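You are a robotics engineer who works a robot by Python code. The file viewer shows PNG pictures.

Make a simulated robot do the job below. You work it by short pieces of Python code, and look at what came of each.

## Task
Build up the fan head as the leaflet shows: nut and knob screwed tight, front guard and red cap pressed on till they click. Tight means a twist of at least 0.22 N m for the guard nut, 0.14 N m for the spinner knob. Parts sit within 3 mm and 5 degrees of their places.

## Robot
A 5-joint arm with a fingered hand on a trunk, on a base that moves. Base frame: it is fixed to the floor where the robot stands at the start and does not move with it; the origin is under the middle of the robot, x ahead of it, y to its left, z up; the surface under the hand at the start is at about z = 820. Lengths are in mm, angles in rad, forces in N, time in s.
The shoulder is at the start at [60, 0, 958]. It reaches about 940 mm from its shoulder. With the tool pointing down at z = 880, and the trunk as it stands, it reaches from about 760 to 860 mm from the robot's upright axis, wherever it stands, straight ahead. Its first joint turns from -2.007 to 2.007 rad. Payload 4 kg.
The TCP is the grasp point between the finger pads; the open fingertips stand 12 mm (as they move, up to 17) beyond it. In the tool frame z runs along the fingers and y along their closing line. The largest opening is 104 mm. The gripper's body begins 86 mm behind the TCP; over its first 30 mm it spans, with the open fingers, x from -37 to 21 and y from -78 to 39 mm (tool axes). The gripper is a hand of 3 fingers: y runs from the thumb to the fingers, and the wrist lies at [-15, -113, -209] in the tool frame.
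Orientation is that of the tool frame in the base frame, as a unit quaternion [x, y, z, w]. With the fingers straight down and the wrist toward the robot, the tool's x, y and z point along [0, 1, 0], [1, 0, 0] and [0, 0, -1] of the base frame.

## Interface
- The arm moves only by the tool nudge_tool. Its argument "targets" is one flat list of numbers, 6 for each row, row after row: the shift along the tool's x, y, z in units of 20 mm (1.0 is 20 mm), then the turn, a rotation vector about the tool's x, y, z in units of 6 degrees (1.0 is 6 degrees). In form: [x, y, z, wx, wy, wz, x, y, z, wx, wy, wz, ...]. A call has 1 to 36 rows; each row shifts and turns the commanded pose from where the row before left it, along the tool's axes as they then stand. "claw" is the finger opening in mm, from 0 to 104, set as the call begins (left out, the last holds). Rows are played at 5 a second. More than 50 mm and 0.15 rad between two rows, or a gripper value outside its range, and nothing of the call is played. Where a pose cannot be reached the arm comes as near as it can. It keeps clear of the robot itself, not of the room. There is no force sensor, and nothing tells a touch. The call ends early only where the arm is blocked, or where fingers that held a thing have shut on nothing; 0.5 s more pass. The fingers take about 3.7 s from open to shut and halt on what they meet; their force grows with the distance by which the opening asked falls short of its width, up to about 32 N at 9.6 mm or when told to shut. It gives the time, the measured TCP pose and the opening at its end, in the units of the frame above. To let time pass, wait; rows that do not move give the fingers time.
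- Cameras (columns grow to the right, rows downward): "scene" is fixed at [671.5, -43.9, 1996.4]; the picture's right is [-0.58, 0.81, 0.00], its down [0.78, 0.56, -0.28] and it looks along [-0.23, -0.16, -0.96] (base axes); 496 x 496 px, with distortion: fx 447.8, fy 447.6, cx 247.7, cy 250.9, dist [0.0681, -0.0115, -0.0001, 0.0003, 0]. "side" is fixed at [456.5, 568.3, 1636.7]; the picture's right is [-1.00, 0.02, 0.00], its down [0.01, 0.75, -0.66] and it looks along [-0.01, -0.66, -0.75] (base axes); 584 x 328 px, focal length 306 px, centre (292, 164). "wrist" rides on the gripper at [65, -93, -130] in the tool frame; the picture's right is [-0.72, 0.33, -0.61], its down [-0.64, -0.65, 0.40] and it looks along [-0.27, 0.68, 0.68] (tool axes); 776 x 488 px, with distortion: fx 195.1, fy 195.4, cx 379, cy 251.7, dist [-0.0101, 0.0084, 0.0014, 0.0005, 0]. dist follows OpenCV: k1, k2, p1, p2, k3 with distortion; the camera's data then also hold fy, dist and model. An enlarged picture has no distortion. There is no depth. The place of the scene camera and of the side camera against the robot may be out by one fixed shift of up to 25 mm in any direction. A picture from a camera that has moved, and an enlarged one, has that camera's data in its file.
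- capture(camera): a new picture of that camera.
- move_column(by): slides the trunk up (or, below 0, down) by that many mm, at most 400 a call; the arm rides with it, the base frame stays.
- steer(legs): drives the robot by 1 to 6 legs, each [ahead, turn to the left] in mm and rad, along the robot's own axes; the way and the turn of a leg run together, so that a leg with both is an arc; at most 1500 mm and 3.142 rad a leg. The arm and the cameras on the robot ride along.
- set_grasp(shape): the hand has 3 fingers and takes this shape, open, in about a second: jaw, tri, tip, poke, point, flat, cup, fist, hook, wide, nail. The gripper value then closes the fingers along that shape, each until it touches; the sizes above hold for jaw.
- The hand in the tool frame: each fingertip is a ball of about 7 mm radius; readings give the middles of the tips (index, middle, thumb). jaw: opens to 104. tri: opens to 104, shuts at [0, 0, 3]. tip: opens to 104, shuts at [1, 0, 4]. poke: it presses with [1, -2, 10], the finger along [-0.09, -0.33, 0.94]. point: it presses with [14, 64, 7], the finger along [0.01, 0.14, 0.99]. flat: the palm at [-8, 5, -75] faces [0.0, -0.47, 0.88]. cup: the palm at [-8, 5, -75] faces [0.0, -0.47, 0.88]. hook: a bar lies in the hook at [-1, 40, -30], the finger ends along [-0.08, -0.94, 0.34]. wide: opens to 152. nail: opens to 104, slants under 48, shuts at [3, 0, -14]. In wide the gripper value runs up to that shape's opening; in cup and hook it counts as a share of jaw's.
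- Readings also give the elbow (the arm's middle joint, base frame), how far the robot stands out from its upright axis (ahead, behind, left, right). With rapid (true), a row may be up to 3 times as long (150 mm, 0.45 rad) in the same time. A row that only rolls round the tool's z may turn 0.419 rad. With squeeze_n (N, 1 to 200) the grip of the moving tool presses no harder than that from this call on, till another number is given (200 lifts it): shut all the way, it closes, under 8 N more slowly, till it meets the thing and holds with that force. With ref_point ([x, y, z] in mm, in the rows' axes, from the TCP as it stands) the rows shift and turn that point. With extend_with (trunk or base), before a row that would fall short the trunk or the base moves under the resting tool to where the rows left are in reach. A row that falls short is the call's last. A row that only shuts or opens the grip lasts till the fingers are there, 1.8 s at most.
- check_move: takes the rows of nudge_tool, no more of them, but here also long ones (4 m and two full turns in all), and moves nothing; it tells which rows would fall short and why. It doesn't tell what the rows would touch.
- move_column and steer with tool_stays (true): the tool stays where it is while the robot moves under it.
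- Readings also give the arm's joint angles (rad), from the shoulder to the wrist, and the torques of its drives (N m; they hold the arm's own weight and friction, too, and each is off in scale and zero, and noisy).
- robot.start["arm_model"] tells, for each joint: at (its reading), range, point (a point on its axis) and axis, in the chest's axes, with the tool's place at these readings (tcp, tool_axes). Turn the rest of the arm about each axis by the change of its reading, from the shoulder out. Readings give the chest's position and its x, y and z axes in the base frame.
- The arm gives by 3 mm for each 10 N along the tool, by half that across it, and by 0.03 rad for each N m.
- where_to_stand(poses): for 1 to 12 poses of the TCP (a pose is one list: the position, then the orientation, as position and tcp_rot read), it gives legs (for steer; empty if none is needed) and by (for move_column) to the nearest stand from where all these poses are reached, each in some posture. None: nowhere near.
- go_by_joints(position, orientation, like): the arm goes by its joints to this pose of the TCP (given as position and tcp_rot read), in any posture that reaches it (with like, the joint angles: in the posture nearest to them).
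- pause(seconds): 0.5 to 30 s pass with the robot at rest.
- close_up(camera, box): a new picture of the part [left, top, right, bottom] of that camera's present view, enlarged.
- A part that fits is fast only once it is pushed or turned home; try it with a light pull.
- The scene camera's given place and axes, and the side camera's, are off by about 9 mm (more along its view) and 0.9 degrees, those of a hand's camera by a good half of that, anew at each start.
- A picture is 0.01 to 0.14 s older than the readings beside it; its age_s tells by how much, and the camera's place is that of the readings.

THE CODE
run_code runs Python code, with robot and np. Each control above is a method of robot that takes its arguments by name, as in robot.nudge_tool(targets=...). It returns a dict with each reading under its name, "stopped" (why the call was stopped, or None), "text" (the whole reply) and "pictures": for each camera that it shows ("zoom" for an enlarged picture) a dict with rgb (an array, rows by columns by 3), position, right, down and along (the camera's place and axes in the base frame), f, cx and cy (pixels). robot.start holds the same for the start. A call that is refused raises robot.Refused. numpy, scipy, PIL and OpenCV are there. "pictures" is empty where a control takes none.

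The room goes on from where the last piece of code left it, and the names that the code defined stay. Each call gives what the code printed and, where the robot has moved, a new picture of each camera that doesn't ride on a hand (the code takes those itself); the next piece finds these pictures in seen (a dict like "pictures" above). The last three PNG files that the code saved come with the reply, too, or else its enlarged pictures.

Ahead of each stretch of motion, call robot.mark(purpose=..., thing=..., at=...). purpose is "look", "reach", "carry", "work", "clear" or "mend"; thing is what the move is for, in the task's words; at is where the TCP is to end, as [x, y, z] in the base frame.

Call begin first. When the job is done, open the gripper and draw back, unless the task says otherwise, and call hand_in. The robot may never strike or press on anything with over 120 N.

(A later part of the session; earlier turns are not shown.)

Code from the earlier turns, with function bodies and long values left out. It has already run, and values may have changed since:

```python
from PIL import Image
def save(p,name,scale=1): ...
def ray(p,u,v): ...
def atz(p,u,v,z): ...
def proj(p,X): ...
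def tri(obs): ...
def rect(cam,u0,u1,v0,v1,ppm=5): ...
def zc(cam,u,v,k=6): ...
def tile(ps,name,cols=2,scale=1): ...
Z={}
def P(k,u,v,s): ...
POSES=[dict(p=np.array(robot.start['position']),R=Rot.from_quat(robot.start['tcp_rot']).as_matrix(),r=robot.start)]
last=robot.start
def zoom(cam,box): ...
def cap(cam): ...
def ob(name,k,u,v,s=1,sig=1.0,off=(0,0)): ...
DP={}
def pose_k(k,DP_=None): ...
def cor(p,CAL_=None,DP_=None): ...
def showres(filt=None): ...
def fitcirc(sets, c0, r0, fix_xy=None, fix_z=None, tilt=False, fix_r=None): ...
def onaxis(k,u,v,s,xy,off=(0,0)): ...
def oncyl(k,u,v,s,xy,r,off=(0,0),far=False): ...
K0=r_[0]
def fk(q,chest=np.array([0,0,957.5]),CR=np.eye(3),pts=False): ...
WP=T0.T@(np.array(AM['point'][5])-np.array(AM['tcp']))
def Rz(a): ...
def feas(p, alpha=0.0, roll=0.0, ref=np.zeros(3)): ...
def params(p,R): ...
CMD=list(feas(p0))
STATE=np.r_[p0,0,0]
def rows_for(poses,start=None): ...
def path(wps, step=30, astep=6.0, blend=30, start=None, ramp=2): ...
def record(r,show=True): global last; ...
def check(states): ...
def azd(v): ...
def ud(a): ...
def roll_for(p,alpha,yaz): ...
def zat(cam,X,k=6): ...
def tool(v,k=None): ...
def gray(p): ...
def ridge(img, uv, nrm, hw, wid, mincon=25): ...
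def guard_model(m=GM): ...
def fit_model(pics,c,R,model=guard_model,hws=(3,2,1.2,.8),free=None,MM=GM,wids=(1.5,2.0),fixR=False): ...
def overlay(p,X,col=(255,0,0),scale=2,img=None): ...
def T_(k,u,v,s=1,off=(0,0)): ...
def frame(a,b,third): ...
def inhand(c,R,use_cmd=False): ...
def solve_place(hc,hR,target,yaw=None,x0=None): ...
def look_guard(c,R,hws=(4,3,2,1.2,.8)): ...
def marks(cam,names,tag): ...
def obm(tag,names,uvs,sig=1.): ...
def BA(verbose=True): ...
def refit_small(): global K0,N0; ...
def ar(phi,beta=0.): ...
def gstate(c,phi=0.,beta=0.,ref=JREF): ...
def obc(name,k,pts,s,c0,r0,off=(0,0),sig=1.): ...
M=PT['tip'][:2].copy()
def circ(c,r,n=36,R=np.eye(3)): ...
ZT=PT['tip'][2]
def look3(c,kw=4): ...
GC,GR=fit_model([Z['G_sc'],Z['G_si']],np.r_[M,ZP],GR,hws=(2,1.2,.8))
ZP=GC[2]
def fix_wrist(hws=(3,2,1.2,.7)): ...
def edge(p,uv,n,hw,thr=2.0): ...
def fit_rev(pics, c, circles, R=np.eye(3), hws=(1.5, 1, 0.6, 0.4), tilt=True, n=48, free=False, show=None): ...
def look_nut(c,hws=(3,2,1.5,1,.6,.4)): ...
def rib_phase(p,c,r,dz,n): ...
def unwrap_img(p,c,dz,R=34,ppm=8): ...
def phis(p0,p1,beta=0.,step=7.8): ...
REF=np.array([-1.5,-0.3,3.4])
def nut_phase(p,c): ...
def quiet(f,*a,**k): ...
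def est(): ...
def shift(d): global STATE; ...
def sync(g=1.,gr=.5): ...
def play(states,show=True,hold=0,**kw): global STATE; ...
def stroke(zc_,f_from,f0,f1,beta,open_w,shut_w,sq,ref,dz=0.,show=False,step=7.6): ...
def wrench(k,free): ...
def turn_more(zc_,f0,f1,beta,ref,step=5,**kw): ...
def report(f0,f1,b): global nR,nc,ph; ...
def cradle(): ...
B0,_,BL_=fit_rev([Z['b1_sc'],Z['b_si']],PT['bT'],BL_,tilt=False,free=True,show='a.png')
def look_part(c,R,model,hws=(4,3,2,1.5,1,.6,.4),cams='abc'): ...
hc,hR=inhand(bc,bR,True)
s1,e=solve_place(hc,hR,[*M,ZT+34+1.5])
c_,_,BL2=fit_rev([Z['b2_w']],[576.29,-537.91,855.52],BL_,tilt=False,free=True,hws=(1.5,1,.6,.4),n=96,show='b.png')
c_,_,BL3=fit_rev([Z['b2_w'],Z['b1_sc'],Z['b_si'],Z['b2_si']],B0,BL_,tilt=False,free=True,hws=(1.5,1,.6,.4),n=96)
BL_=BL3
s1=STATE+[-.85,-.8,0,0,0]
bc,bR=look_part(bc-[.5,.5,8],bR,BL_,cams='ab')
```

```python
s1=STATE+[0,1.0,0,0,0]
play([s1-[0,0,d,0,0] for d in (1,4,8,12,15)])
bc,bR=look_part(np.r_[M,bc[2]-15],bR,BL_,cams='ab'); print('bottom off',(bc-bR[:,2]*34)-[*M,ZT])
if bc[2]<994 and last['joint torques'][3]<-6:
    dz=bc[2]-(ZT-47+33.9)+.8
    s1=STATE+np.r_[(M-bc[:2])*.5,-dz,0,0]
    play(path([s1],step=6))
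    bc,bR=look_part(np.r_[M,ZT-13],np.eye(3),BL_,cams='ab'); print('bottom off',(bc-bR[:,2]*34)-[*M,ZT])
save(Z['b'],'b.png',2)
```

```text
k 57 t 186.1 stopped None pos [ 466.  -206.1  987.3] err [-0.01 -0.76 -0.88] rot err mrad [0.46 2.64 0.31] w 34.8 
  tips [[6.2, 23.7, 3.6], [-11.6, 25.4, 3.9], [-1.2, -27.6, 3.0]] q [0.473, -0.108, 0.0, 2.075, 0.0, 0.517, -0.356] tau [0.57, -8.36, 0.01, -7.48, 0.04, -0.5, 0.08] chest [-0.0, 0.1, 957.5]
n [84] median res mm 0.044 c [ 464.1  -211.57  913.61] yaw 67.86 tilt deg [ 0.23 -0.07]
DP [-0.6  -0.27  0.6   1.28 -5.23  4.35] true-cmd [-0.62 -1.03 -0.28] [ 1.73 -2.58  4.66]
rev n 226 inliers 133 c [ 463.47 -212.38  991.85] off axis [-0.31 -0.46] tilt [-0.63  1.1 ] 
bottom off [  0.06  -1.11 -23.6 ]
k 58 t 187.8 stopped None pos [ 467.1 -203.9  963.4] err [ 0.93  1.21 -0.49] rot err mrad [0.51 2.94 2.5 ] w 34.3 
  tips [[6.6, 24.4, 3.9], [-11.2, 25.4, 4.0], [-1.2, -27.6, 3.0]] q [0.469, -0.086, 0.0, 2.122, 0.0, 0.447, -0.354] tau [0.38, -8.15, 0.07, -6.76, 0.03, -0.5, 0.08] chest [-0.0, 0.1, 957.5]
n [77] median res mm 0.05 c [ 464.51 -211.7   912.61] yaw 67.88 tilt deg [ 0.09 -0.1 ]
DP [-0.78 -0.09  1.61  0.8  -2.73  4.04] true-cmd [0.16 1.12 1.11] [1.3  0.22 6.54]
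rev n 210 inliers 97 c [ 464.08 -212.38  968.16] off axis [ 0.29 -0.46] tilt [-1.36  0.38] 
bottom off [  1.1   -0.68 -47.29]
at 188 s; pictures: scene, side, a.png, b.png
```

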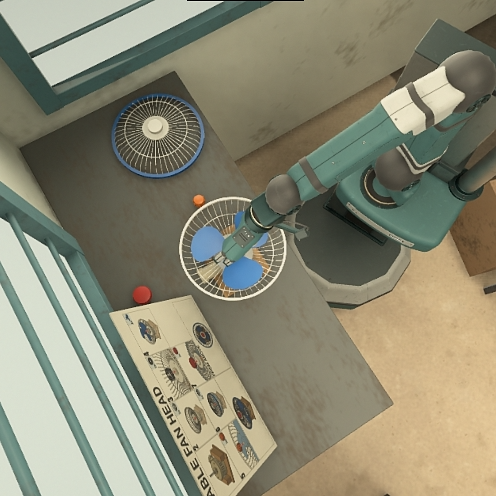

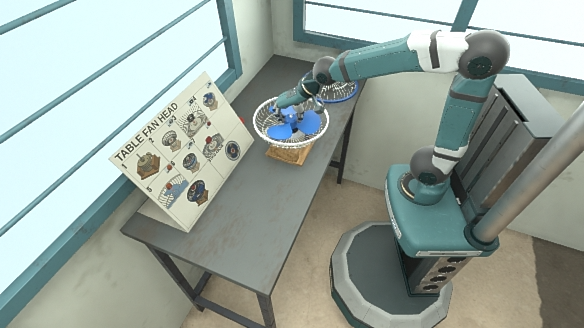

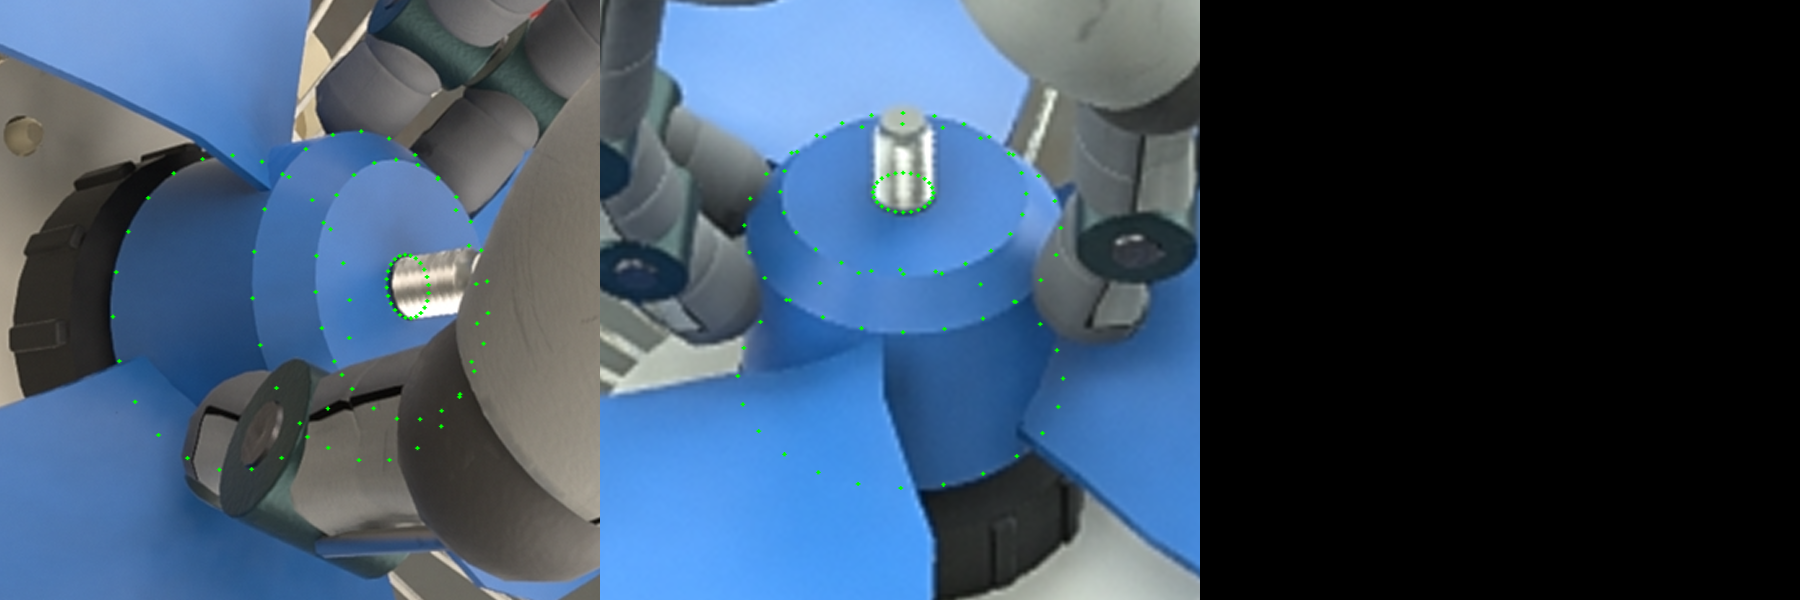

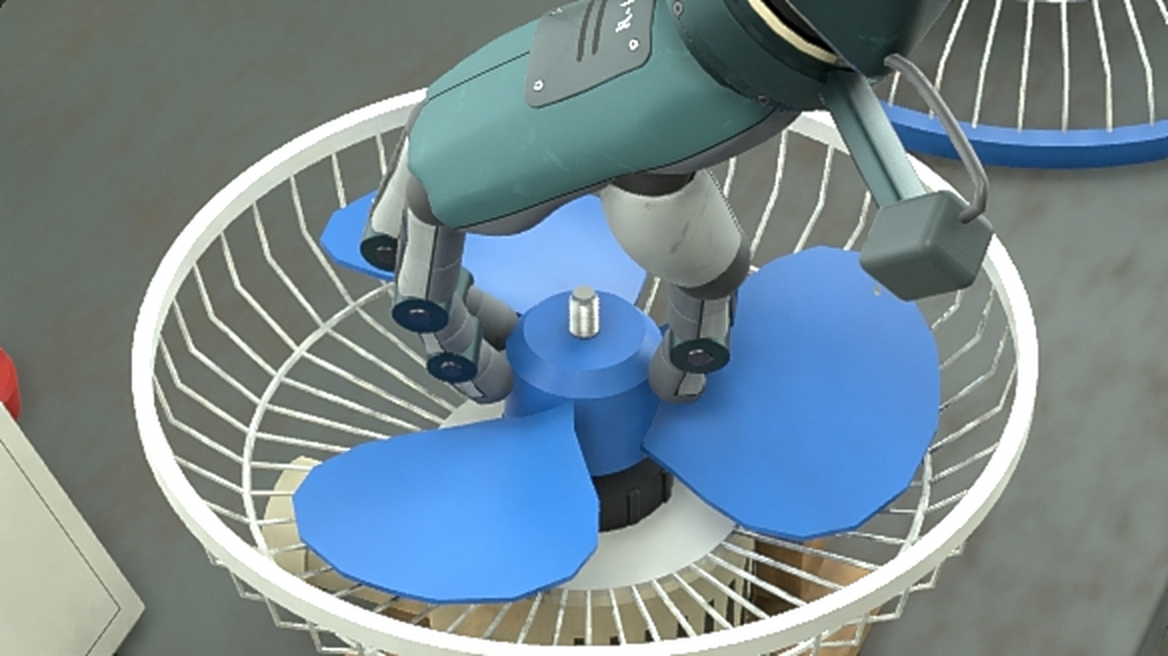

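```python
CAMP=np.array([65,-93,-130.]); CAMA=np.array([-.27,.68,.68]); CB=CAMP-CAMA*17
def seg(a,b,r,n=6): return [(np.array(a,float)+(np.array(b,float)-a)*t,r) for t in np.linspace(0,1,n)]
HAND=[(CB,24)]+seg(CB,[-15,-80,-165],14)+[(np.array([-15,-71,-153.]),45),(WP,55)]+seg([-10,-45,-120],[-5,15,-75],30)+seg([-5,-25,-90],[-3,-42,-48],19)+seg([-3,-42,-48],[0,-35,0],10)+seg([0,30,-65],[0,42,-35],22)+seg([-2,42,-35],[-2,35,0],17)
def clear_rim(s,zr=None,rr=126):
    p,R=feas(s[:3],s[3],s[4]); zr=ZP+49 if zr is None else zr; out=[]
    for c,r in HAND:
        X=p+R@c; out.append(np.hypot(max(np.linalg.norm(X[:2]-M)-rr,0),max(X[2]-zr,0,ZP-X[2]))-r)
    return round(min(out),1),int(np.argmin(out))
for f in (0,10,15,20,22,25,28):
    print(f,[clear_rim(gstate([*K0[:2],833],f,b,REF)) for b in (0,3,6)])
X=np.vstack([circ(tool(CB),24,24,np.c_[Z['b']['right'],Z['b']['down'],Z['b']['along']]),[tool(CAMP)]])
Image.fromarray(overlay(Z['b'],X)).save('a.png')
KN=[(13.05,0,'all'),(15.2,-3.6,'near'),(15.6,-19.3,'near')]
k_=Z['k2_w']['k']
c_,_,KN=fit_rev([Z['k2_w'],Z['n1_sc'],Z['n_si']],K0,KN,tilt=False,free=True,n=96,show='b.png'); K0=c_
```

```text
0 [(np.float64(-9.2), 0), (np.float64(-4.0), 0), (np.float64(0.9), 0)]
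10 [(np.float64(0.9), 0), (np.float64(6.1), 0), (np.float64(11.0), 0)]
15 [(np.float64(4.2), 0), (np.float64(9.5), 0), (np.float64(14.3), 0)]
20 [(np.float64(6.3), 0), (np.float64(11.6), 0), (np.float64(16.4), 0)]
22 [(np.float64(6.8), 0), (np.float64(12.1), 0), (np.float64(16.9), 0)]
25 [(np.float64(7.2), 0), (np.float64(12.5), 0), (np.float64(17.2), 0)]
28 [(np.float64(7.2), 0), (np.float64(12.4), 0), (np.float64(17.2), 0)]
rev n 539 inliers 395 c [ 385.04 -387.81  841.7 ] off axis [ -78.75 -175.89] tilt [ 0. -0.] [[13.0, 0.0, 'all'], [15.11, -3.92, 'near'], [14.94, -20.06, 'near']]
at 188 s; pictures: a.png, b.png
```

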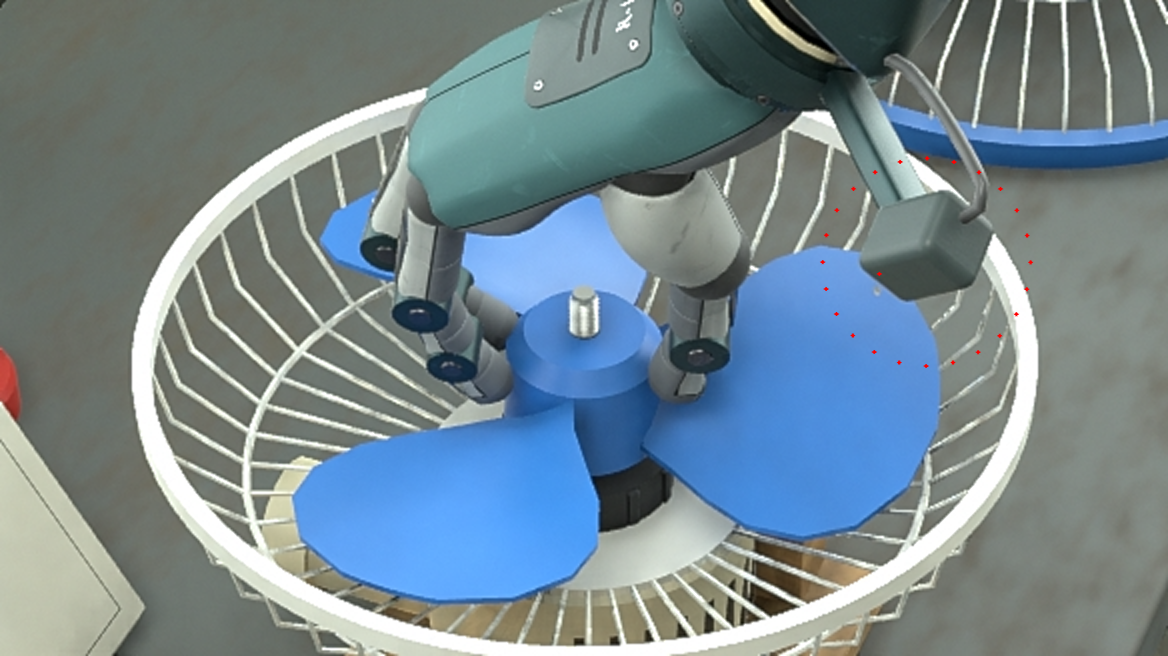

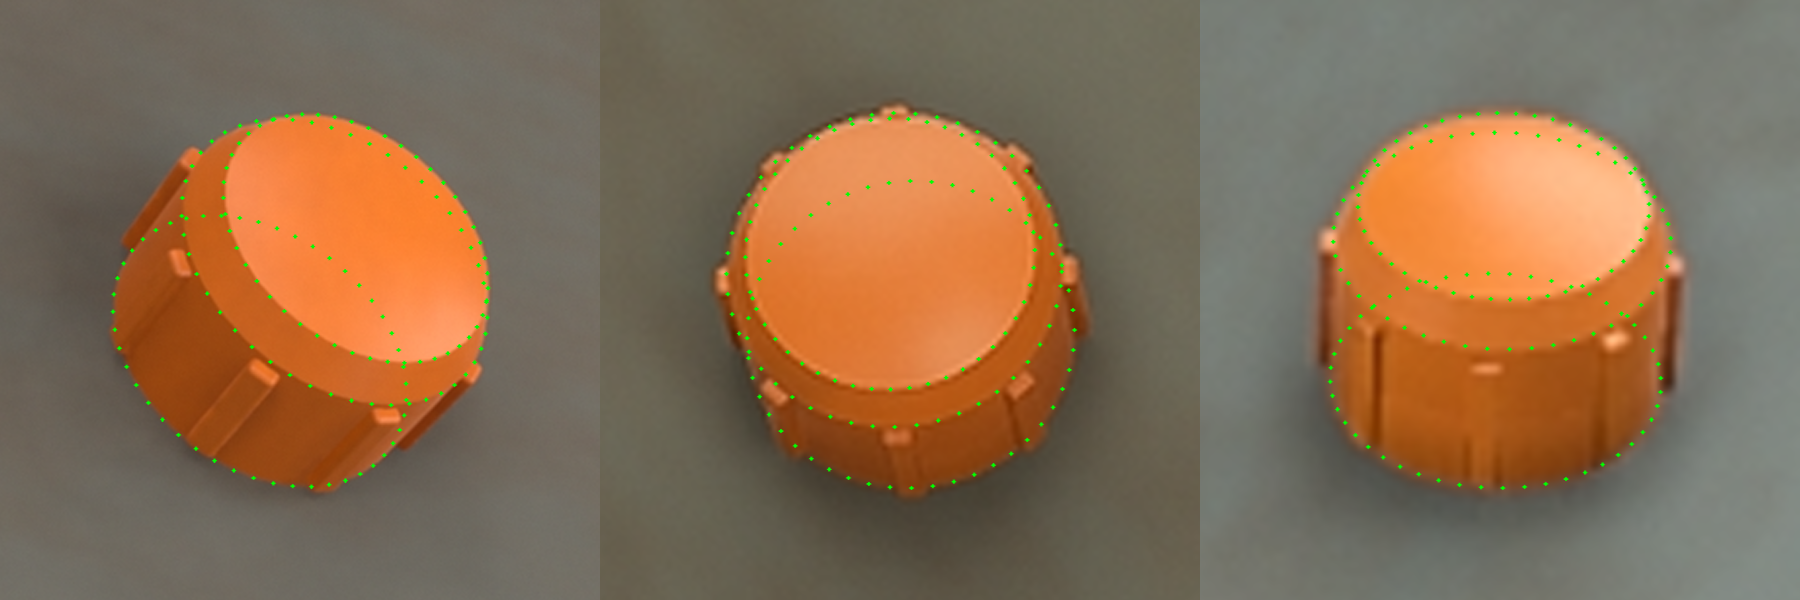

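```python
sync(.7)
KREF=np.array([-1.5,-1.,3.4])
s1=gstate([*K0[:2],858],12,4,KREF)
w1=STATE+[0,0,52,0,0]; w2=s1.copy(); w2[2]=1010
st=path([w1,w2,s1],step=28,blend=30); check(st); print(min(clear_rim(s)[0] for s in st[4:]))
robot.mark(purpose='clear',thing='fan blade',at=[float(x) for x in w1[:3]])
play(st[:2],hold=1,claw=52,show=False)
robot.mark(purpose='reach',thing='spinner knob',at=[float(s1[0]),float(s1[1]),837.])
play(st[2:]); print(sync())
Z['a']=zat('wrist',K0,4)
kc,_=fit_rev([Z['a']],K0,KN,tilt=False,hws=(3,2,1.5,1,.5),show='a.png')
Z['B_sc']=zat('scene',[*M,968],6);Z['B_si']=zat('side',[*M,968],6)
BC,BR=fit_rev([Z['B_sc'],Z['B_si']],np.r_[M,968.2],[BL_[0]]+BL_[2:],show='c.png')
save(zat('side',tool([20,-40,-60]),5),'b.png',2)
```

```text
19 rows: every row is in reach
fingertips at the last pose, as now bent (base frame): [[401.0, -408.0, 856.0], [385.0, -416.0, 852.0], [376.0, -362.0, 859.0]]
32.4
k 60 t 193.8 stopped None pos [ 385.1 -387.9  860. ] err [-1.08  0.83 -1.56] rot err mrad [ 1.42 -0.14 -0.32] w 51.9 
  tips [[6.9, 32.7, 4.3], [-10.7, 33.1, 4.7], [-0.5, -33.6, 4.2]] q [0.925, 0.213, 0.0, 2.101, 0.0, 0.222, 0.372] tau [0.48, -12.97, 0.21, -6.33, 0.02, -0.48, 0.07] chest [-0.1, 0.1, 957.5]
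[-0.58  0.79 -1.64]
rev n 79 inliers 70 c [ 385.08 -388.33  841.85] off axis [ -78.71 -176.41] tilt [-0. -0.] 
rev n 154 inliers 146 c [ 464.23 -211.92  968.37] off axis [ 0.44 -0.  ] tilt [-0.03 -0.19]
at 194 s; pictures: scene, side, a.png, c.png, b.png
```

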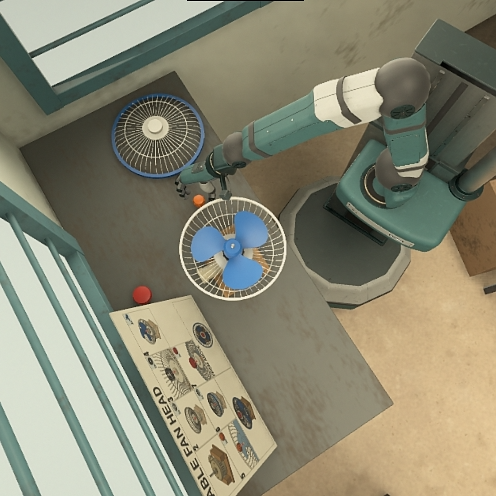

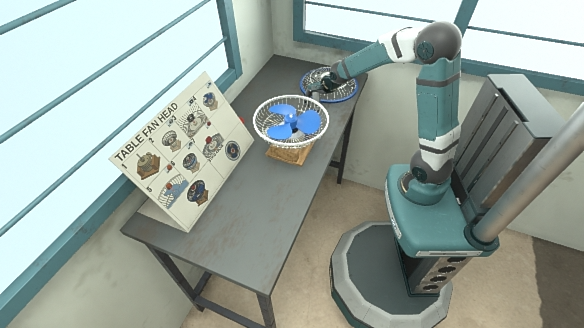

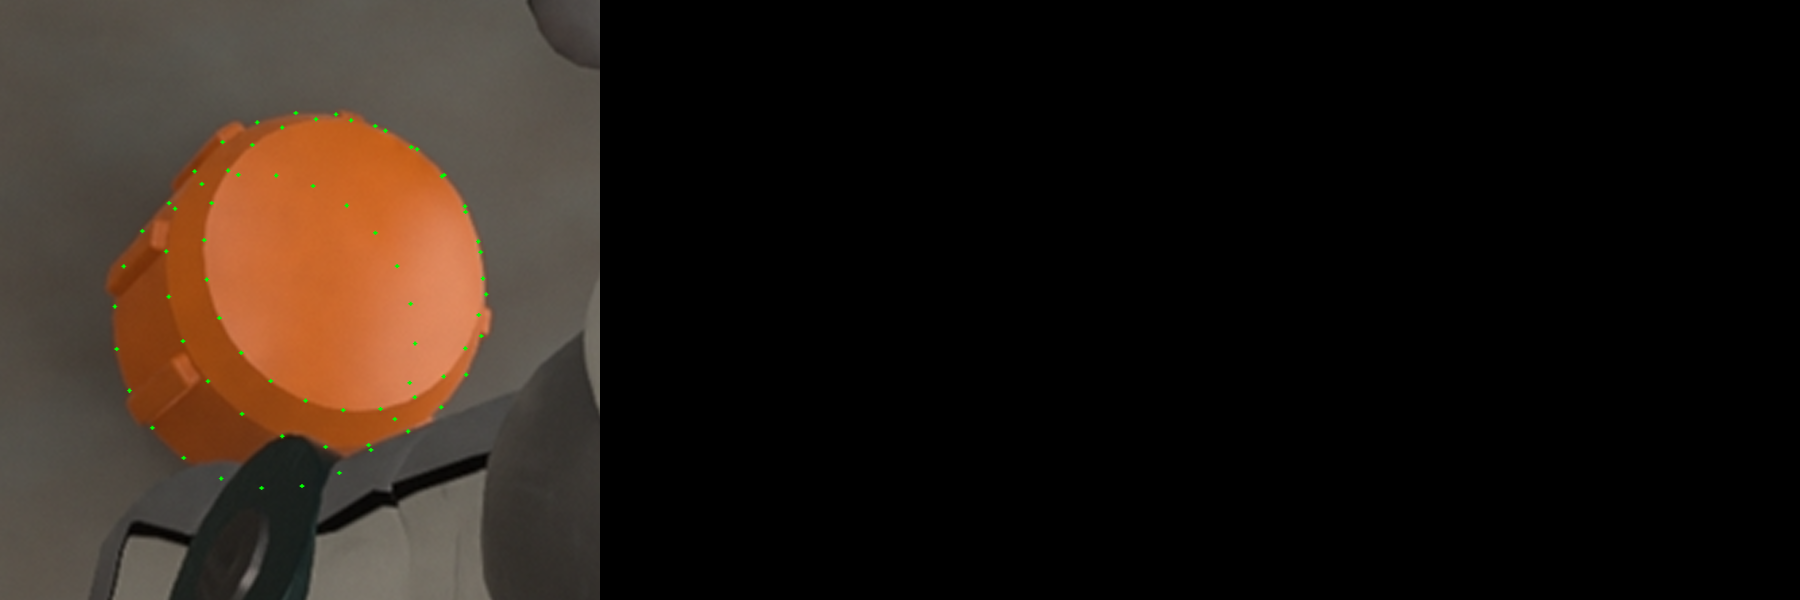

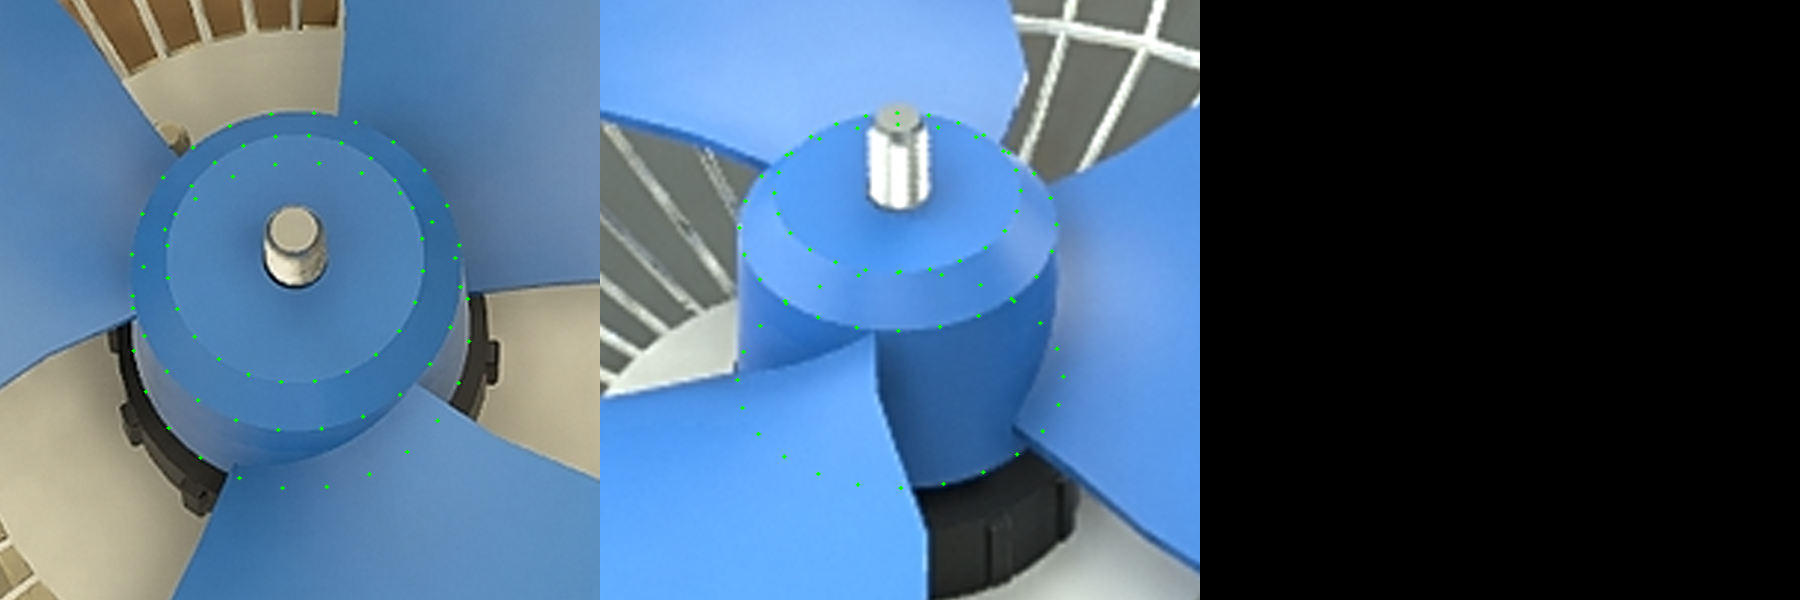

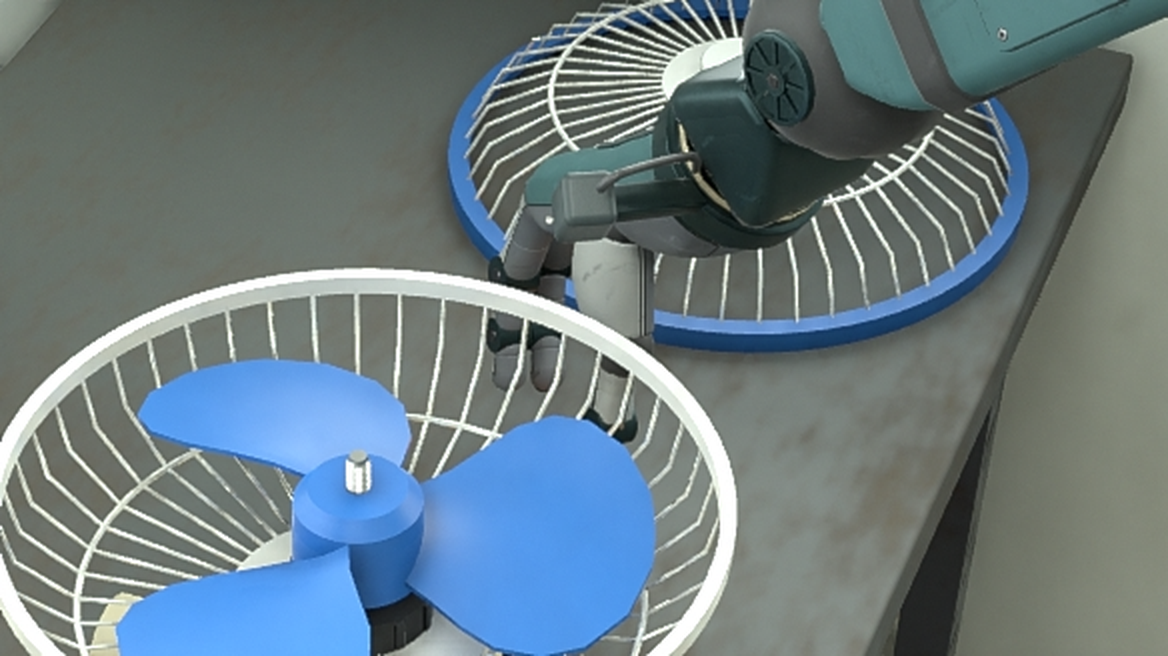

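```python
s1=gstate([K0[0],K0[1]-.3,833.5],12,4,KREF); print(clear_rim(s1))
play(path([s1],step=10),show=False); print(sync())
play([],hold=1,claw=21,squeeze_n=10)
Z['a']=zat('wrist',K0,4)
kc,kR=fit_rev([Z['a']],K0,KN,hws=(4,3,2,1.5,1,.5),show='b.png')
print([ (np.hypot(*(tool(f)-kc)[:2]).round(1),azd(tool(f)-kc).round(0),(tool(f)-kc)[2].round(1)) for f in last['fingertips']])
save(Z['a'],'a.png',1.5)
```

```text
(np.float64(9.7), 0)
[ 1.17 -1.05  0.42]
k 62 t 196.3 stopped None pos [ 387.  -390.1  837.5] err [-0.34 -0.03  0.02] rot err mrad [ 0.5   1.13 -0.22] w 25.9 
  tips [[6.9, 17.3, 4.8], [-11.2, 17.9, 3.1], [1.0, -20.4, 2.1]] q [0.925, 0.262, 0.0, 2.114, 0.0, 0.162, 0.372] tau [0.39, -13.12, -0.02, -6.06, 0.05, -0.55, 0.06] chest [-0.1, 0.1, 957.5]
rev n 43 inliers 24 c [ 384.21 -386.18  848.34] off axis [ -79.58 -174.25] tilt [-8.46 -0.84] 
[(np.float64(23.5), np.float64(-47.0), np.float64(-15.3)), (np.float64(23.9), np.float64(-92.0), np.float64(-17.5)), (np.float64(16.1), np.float64(100.0), np.float64(-11.2))]
at 196 s; pictures: scene, side, b.png, a.png
```

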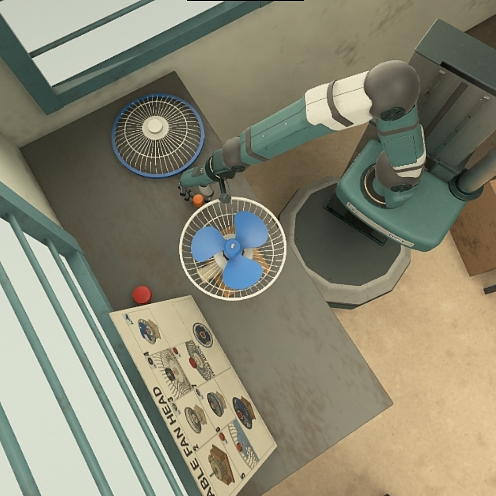

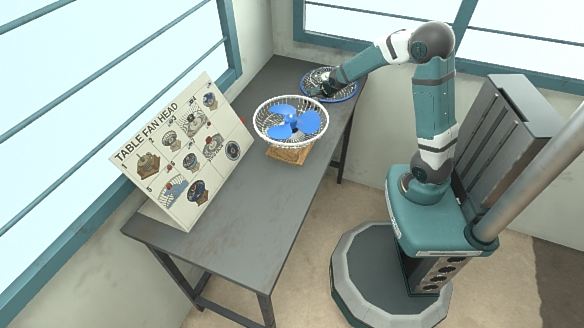

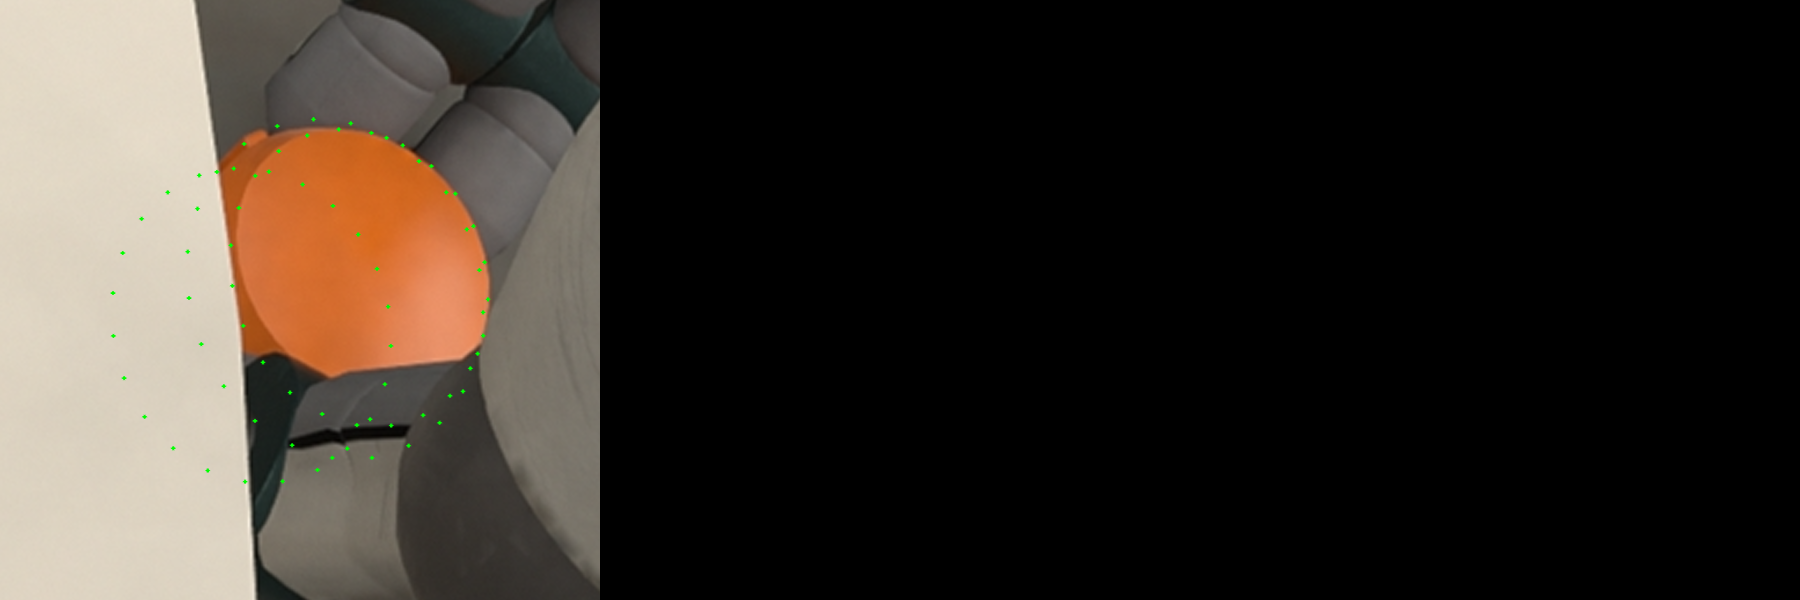

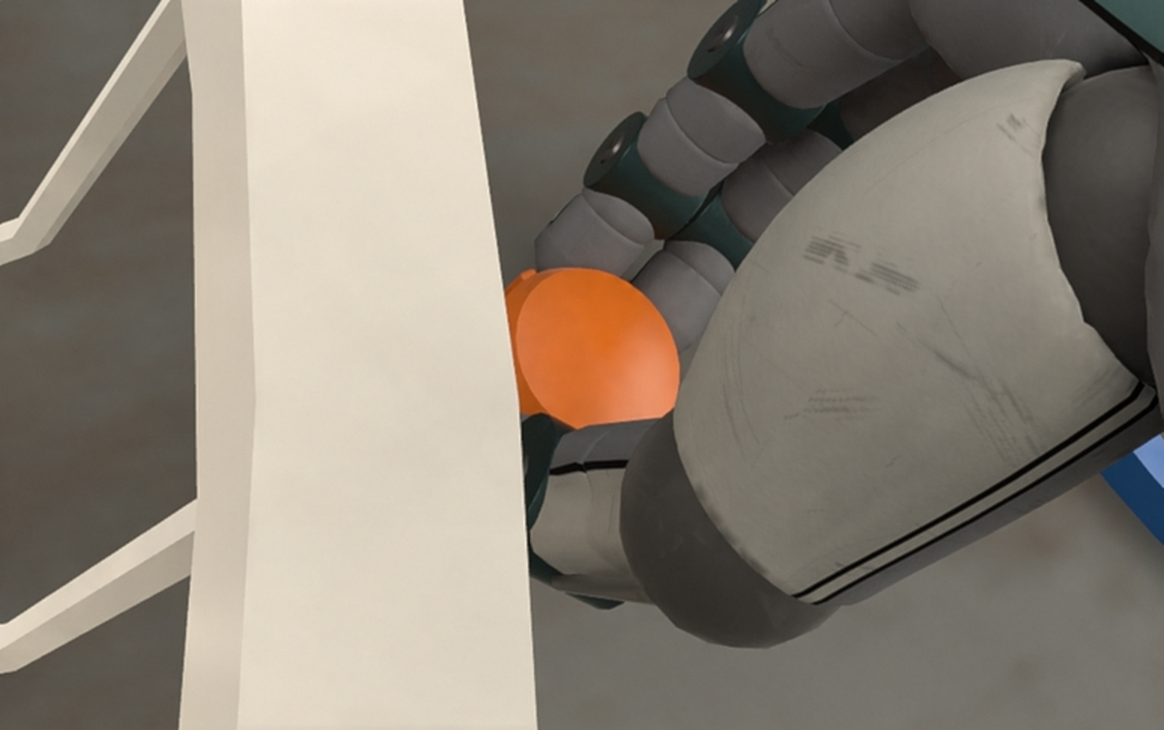

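```python
Z['c']=zat('scene',K0,6)
kc,kR=fit_rev([Z['c'],Z['a']],K0+[.7,-1,0],KN,hws=(2,1.5,1,.5),tilt=False)
hc,hR=inhand(kc,kR); print(hc)
p_,R_=feas([*M,ZT+20+5],STATE[3],STATE[4],ref=hc); s1=np.r_[p_,STATE[3:]]
w1=STATE.copy(); w1[2]=s1[2]+18; w3=s1+[0,0,18,0,0]
robot.mark(purpose='carry',thing='spinner knob',at=[float(s1[0]),float(s1[1]),990.])
play(path([w1,w3,s1],step=26,blend=28))
t,S=pose_k(len(POSES)-1)
kc,kR=look_part(t+S@hc,S@hR,KN); print('bottom off',(kc-kR[:,2]*20)-[*M,ZT]) # save
```

```text
rev n 112 inliers 67 c [ 384.84 -390.48  842.23] off axis [ -78.95 -178.56] tilt [-0. -0.] 
[-1.15 -0.72 -5.03]
k 63 t 200.2 stopped None pos [ 464.3 -210.  1001.5] err [-1.35  0.75 -0.24] rot err mrad [ 0.66 -5.92 -6.13] w 23.8 
  tips [[6.9, 17.3, 4.8], [-10.8, 18.2, 3.5], [-0.7, -21.1, 2.6]] q [0.539, -0.119, 0.0, 2.049, 0.0, 0.599, 0.379] tau [0.0, -7.89, 0.19, -7.21, 0.01, -0.55, 0.1] chest [-0.1, 0.2, 957.5]
n [91] median res mm 0.061 c [ 464.07 -210.56  914.26] yaw 67.94 tilt deg [ 0.13 -0.07]
DP [-0.47 -1.31 -0.06  1.28 -3.39  2.88] true-cmd [-1.82 -0.56 -0.3 ] [ 1.96 -9.3  -3.26]
rev n 189 inliers 130 c [ 462.29 -210.59 1006.32] off axis [-1.5   1.33] tilt [-1.25 -5.06] 
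bottom off [-1.06  3.1   4.94]
at 200 s; pictures: scene, side, a.png
```

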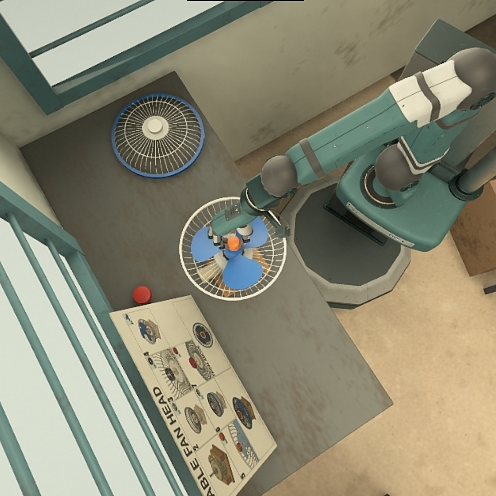

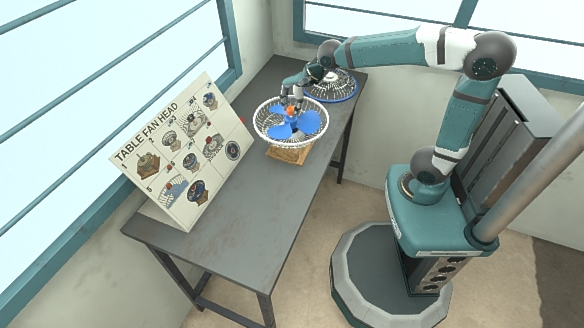

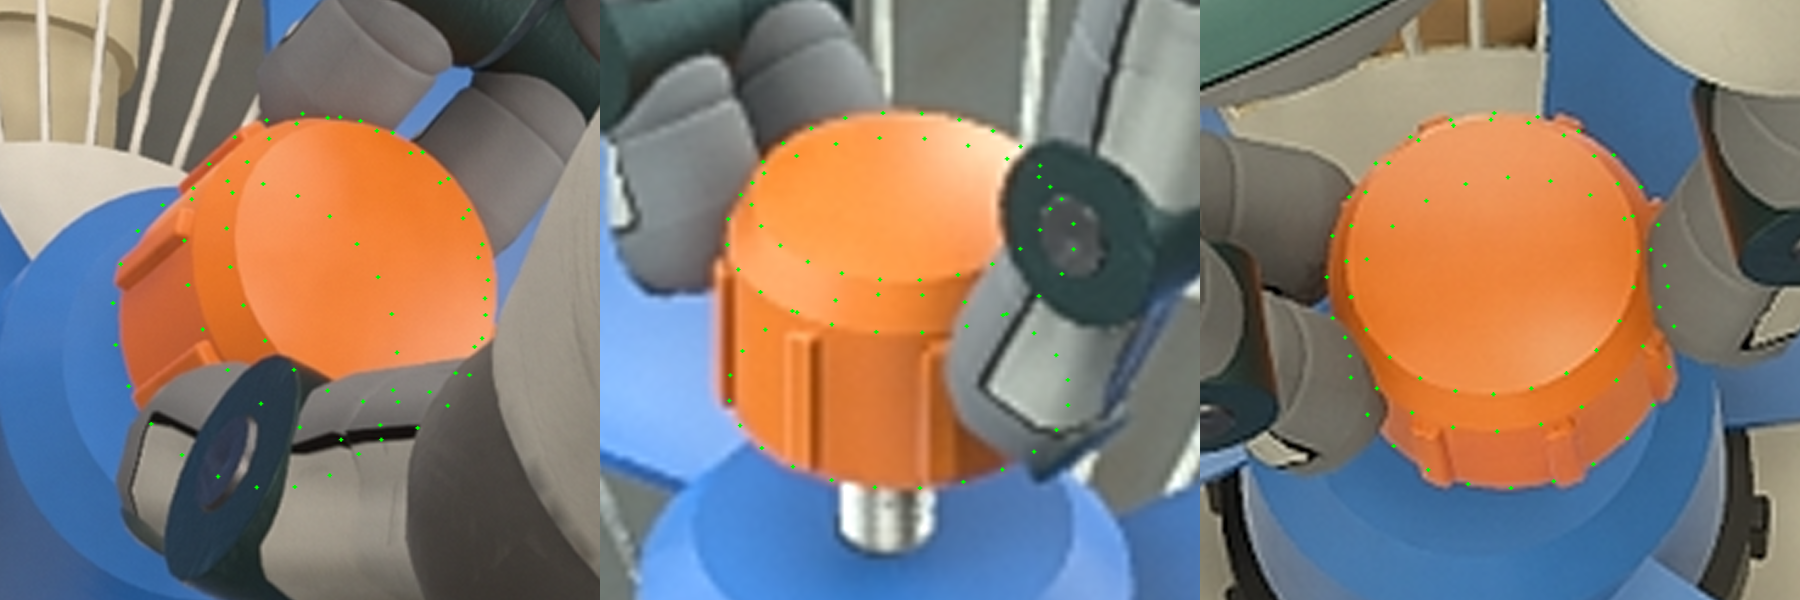

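```python
Z['G_sc']=zat('scene',GC+[0,0,25],4);Z['G_si']=zat('side',GC+[0,0,30],6)
GC,GR=fit_model([Z['G_sc'],Z['G_si']],GC,GR,hws=(1.2,.8))
kc,kR=fit_rev([Z['b'],Z['c']],kc,KN,R=kR,hws=(1,.6,.4),n=96)
hc,hR=inhand(kc,kR,True)
s1,e=solve_place(hc,hR,[*M,ZT+20+2]);print(s1-STATE,e)
play([STATE+(s1-STATE)*t for t in (.3,.7,1)])
kc,kR=look_part(CMD[0]+CMD[1]@hc,CMD[1]@hR,KN,hws=(2,1.5,1,.6,.4)); print('bottom off',(kc-kR[:,2]*20)-[*M,ZT])
kc,kR=fit_rev([Z['b'],Z['c']],kc,KN,R=kR,hws=(1,.6,.4),n=96); print('bottom off',(kc-kR[:,2]*20)-[*M,ZT]) # save
```

```text
n [111, 121] median res mm 0.1 c [ 463.88 -211.82  913.96] yaw 67.92 tilt deg [-0.14 -0.18]
rev n 299 inliers 233 c [ 462.29 -210.58 1006.32] off axis [-1.5   1.34] tilt [-1.32 -5.  ] 
[ 1.44 -1.33 -2.9  -1.72 -8.38] [-0.  0.]
k 64 t 201.3 stopped None pos [ 469.2 -211.2  999.1] err [2.11 0.88 0.26] rot err mrad [-1.68 -2.11 -0.02] w 23.8 
  tips [[6.9, 17.3, 4.8], [-10.8, 18.2, 3.5], [-0.7, -21.1, 2.6]] q [0.529, -0.112, 0.0, 2.053, 0.0, 0.564, 0.229] tau [0.46, -8.14, 0.02, -7.22, 0.05, -0.58, 0.11] chest [-0.1, 0.2, 957.5]
n [97] median res mm 0.057 c [ 464.01 -211.55  913.96] yaw 67.87 tilt deg [ 0.11 -0.17]
DP [-0.51 -0.28  0.02  0.17 -4.46  0.81] true-cmd [1.6  0.6  0.28] [-1.5  -6.57  0.79]
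rev n 193 inliers 138 c [ 465.49 -211.95 1004.24] off axis [ 1.71 -0.03] tilt [0.28 0.11] 
bottom off [ 1.61 -0.07  2.78]
rev n 302 inliers 252 c [ 465.49 -211.95 1004.23] off axis [ 1.71 -0.03] tilt [0.34 0.19] 
bottom off [ 1.59 -0.09  2.77]
at 201 s; pictures: scene, side, a.png
```

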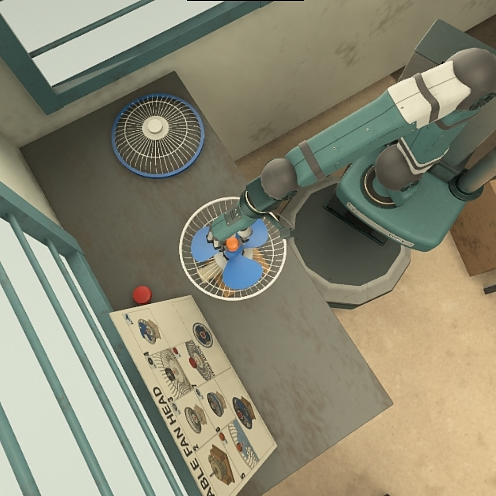

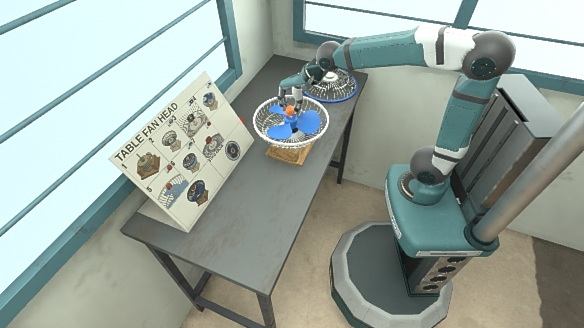

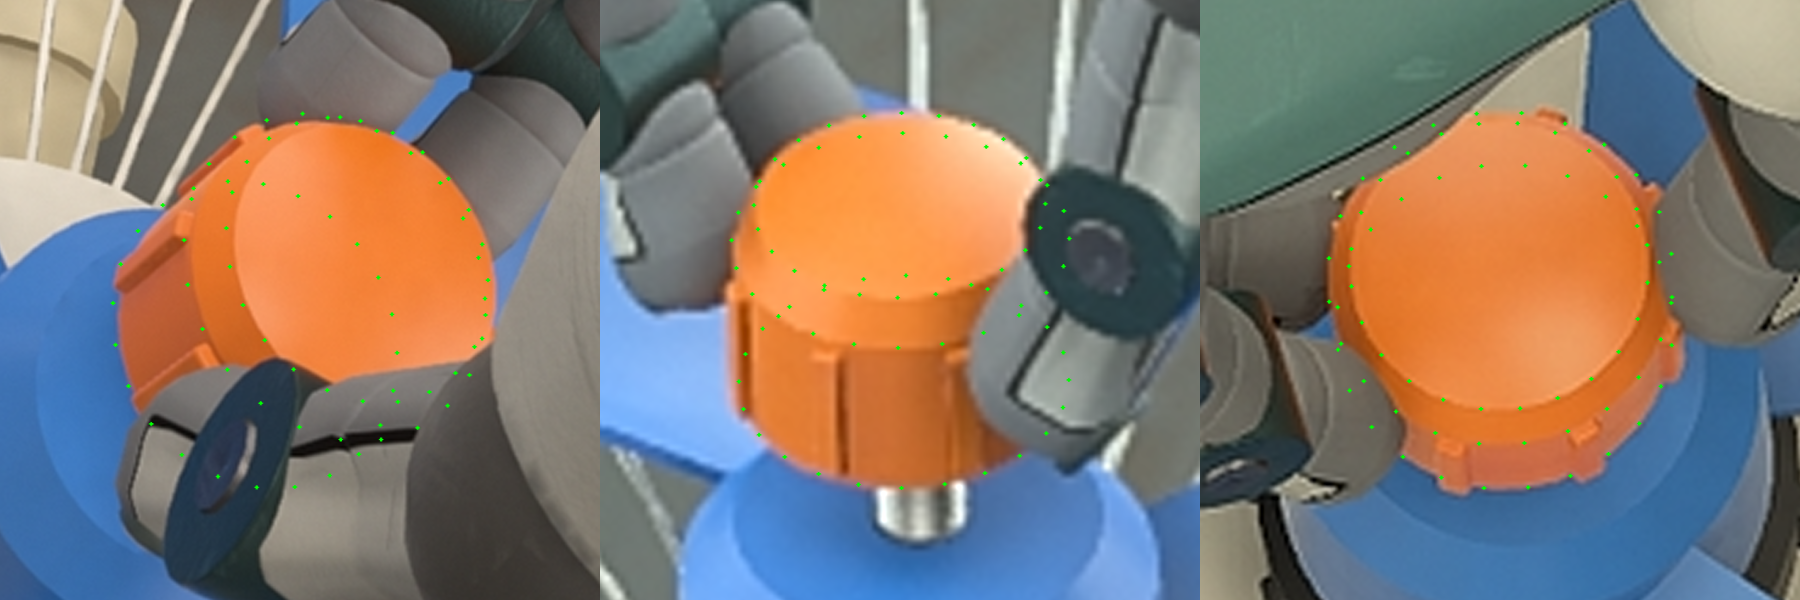

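```python
s1=STATE+[-1.3,0.05,0,0,0]
play([s1-[0,0,d,0,0] for d in (.5,1.5,3.5,5.5,7.5)])
ZH=BC[2]
def look_knob(c,hws=(3,2,1.5,1,.6,.4),fw=True):
    if fw: fix_wrist()
    Z['a']=zat('wrist',c,5);Z['b']=zat('side',c,6);Z['c']=zat('scene',c,6)
    c,R=fit_rev([Z['b'],Z['c']],c,KN,hws=hws,n=72,show='a.png')
    print('gap under knob',round(c[2]-20.06-ZH,2),'tips over knob bottom',[float(round(tool(f)[2]-c[2]+20,1)) for f in last['fingertips']],'tips r',[float(round(np.linalg.norm(tool(f)[:2]-M),1)) for f in last['fingertips']]); return c,R
kc,kR=look_knob(np.r_[M,kc[2]-6.5]) # save
```

```text
k 65 t 202.6 stopped None pos [ 466.6 -211.7  990.9] err [ 0.81  0.33 -0.44] rot err mrad [-1.57 -2.04 -0.49] w 23.8 
  tips [[6.9, 17.3, 4.8], [-10.8, 18.2, 3.5], [-0.7, -21.1, 2.6]] q [0.531, -0.112, 0.0, 2.073, 0.0, 0.541, 0.229] tau [1.05, -8.26, 0.03, -7.01, 0.03, -0.59, 0.07] chest [-0.1, 0.1, 957.5]
n [93] median res mm 0.054 c [ 463.31 -211.67  914.31] yaw 67.85 tilt deg [ 0.11 -0.12]
DP [ 0.24 -0.23 -0.34  1.07 -4.36  1.21] true-cmd [ 1.05  0.1  -0.78] [-0.49 -6.4   0.71]
rev n 219 inliers 176 c [ 463.67 -211.56  996.29] off axis [-0.11  0.36] tilt [ 0.37 -0.06] 
gap under knob 7.86 tips over knob bottom [10.2, 9.0, 11.9] tips r [21.7, 22.0, 18.9]
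at 203 s; pictures: scene, side, a.png
```

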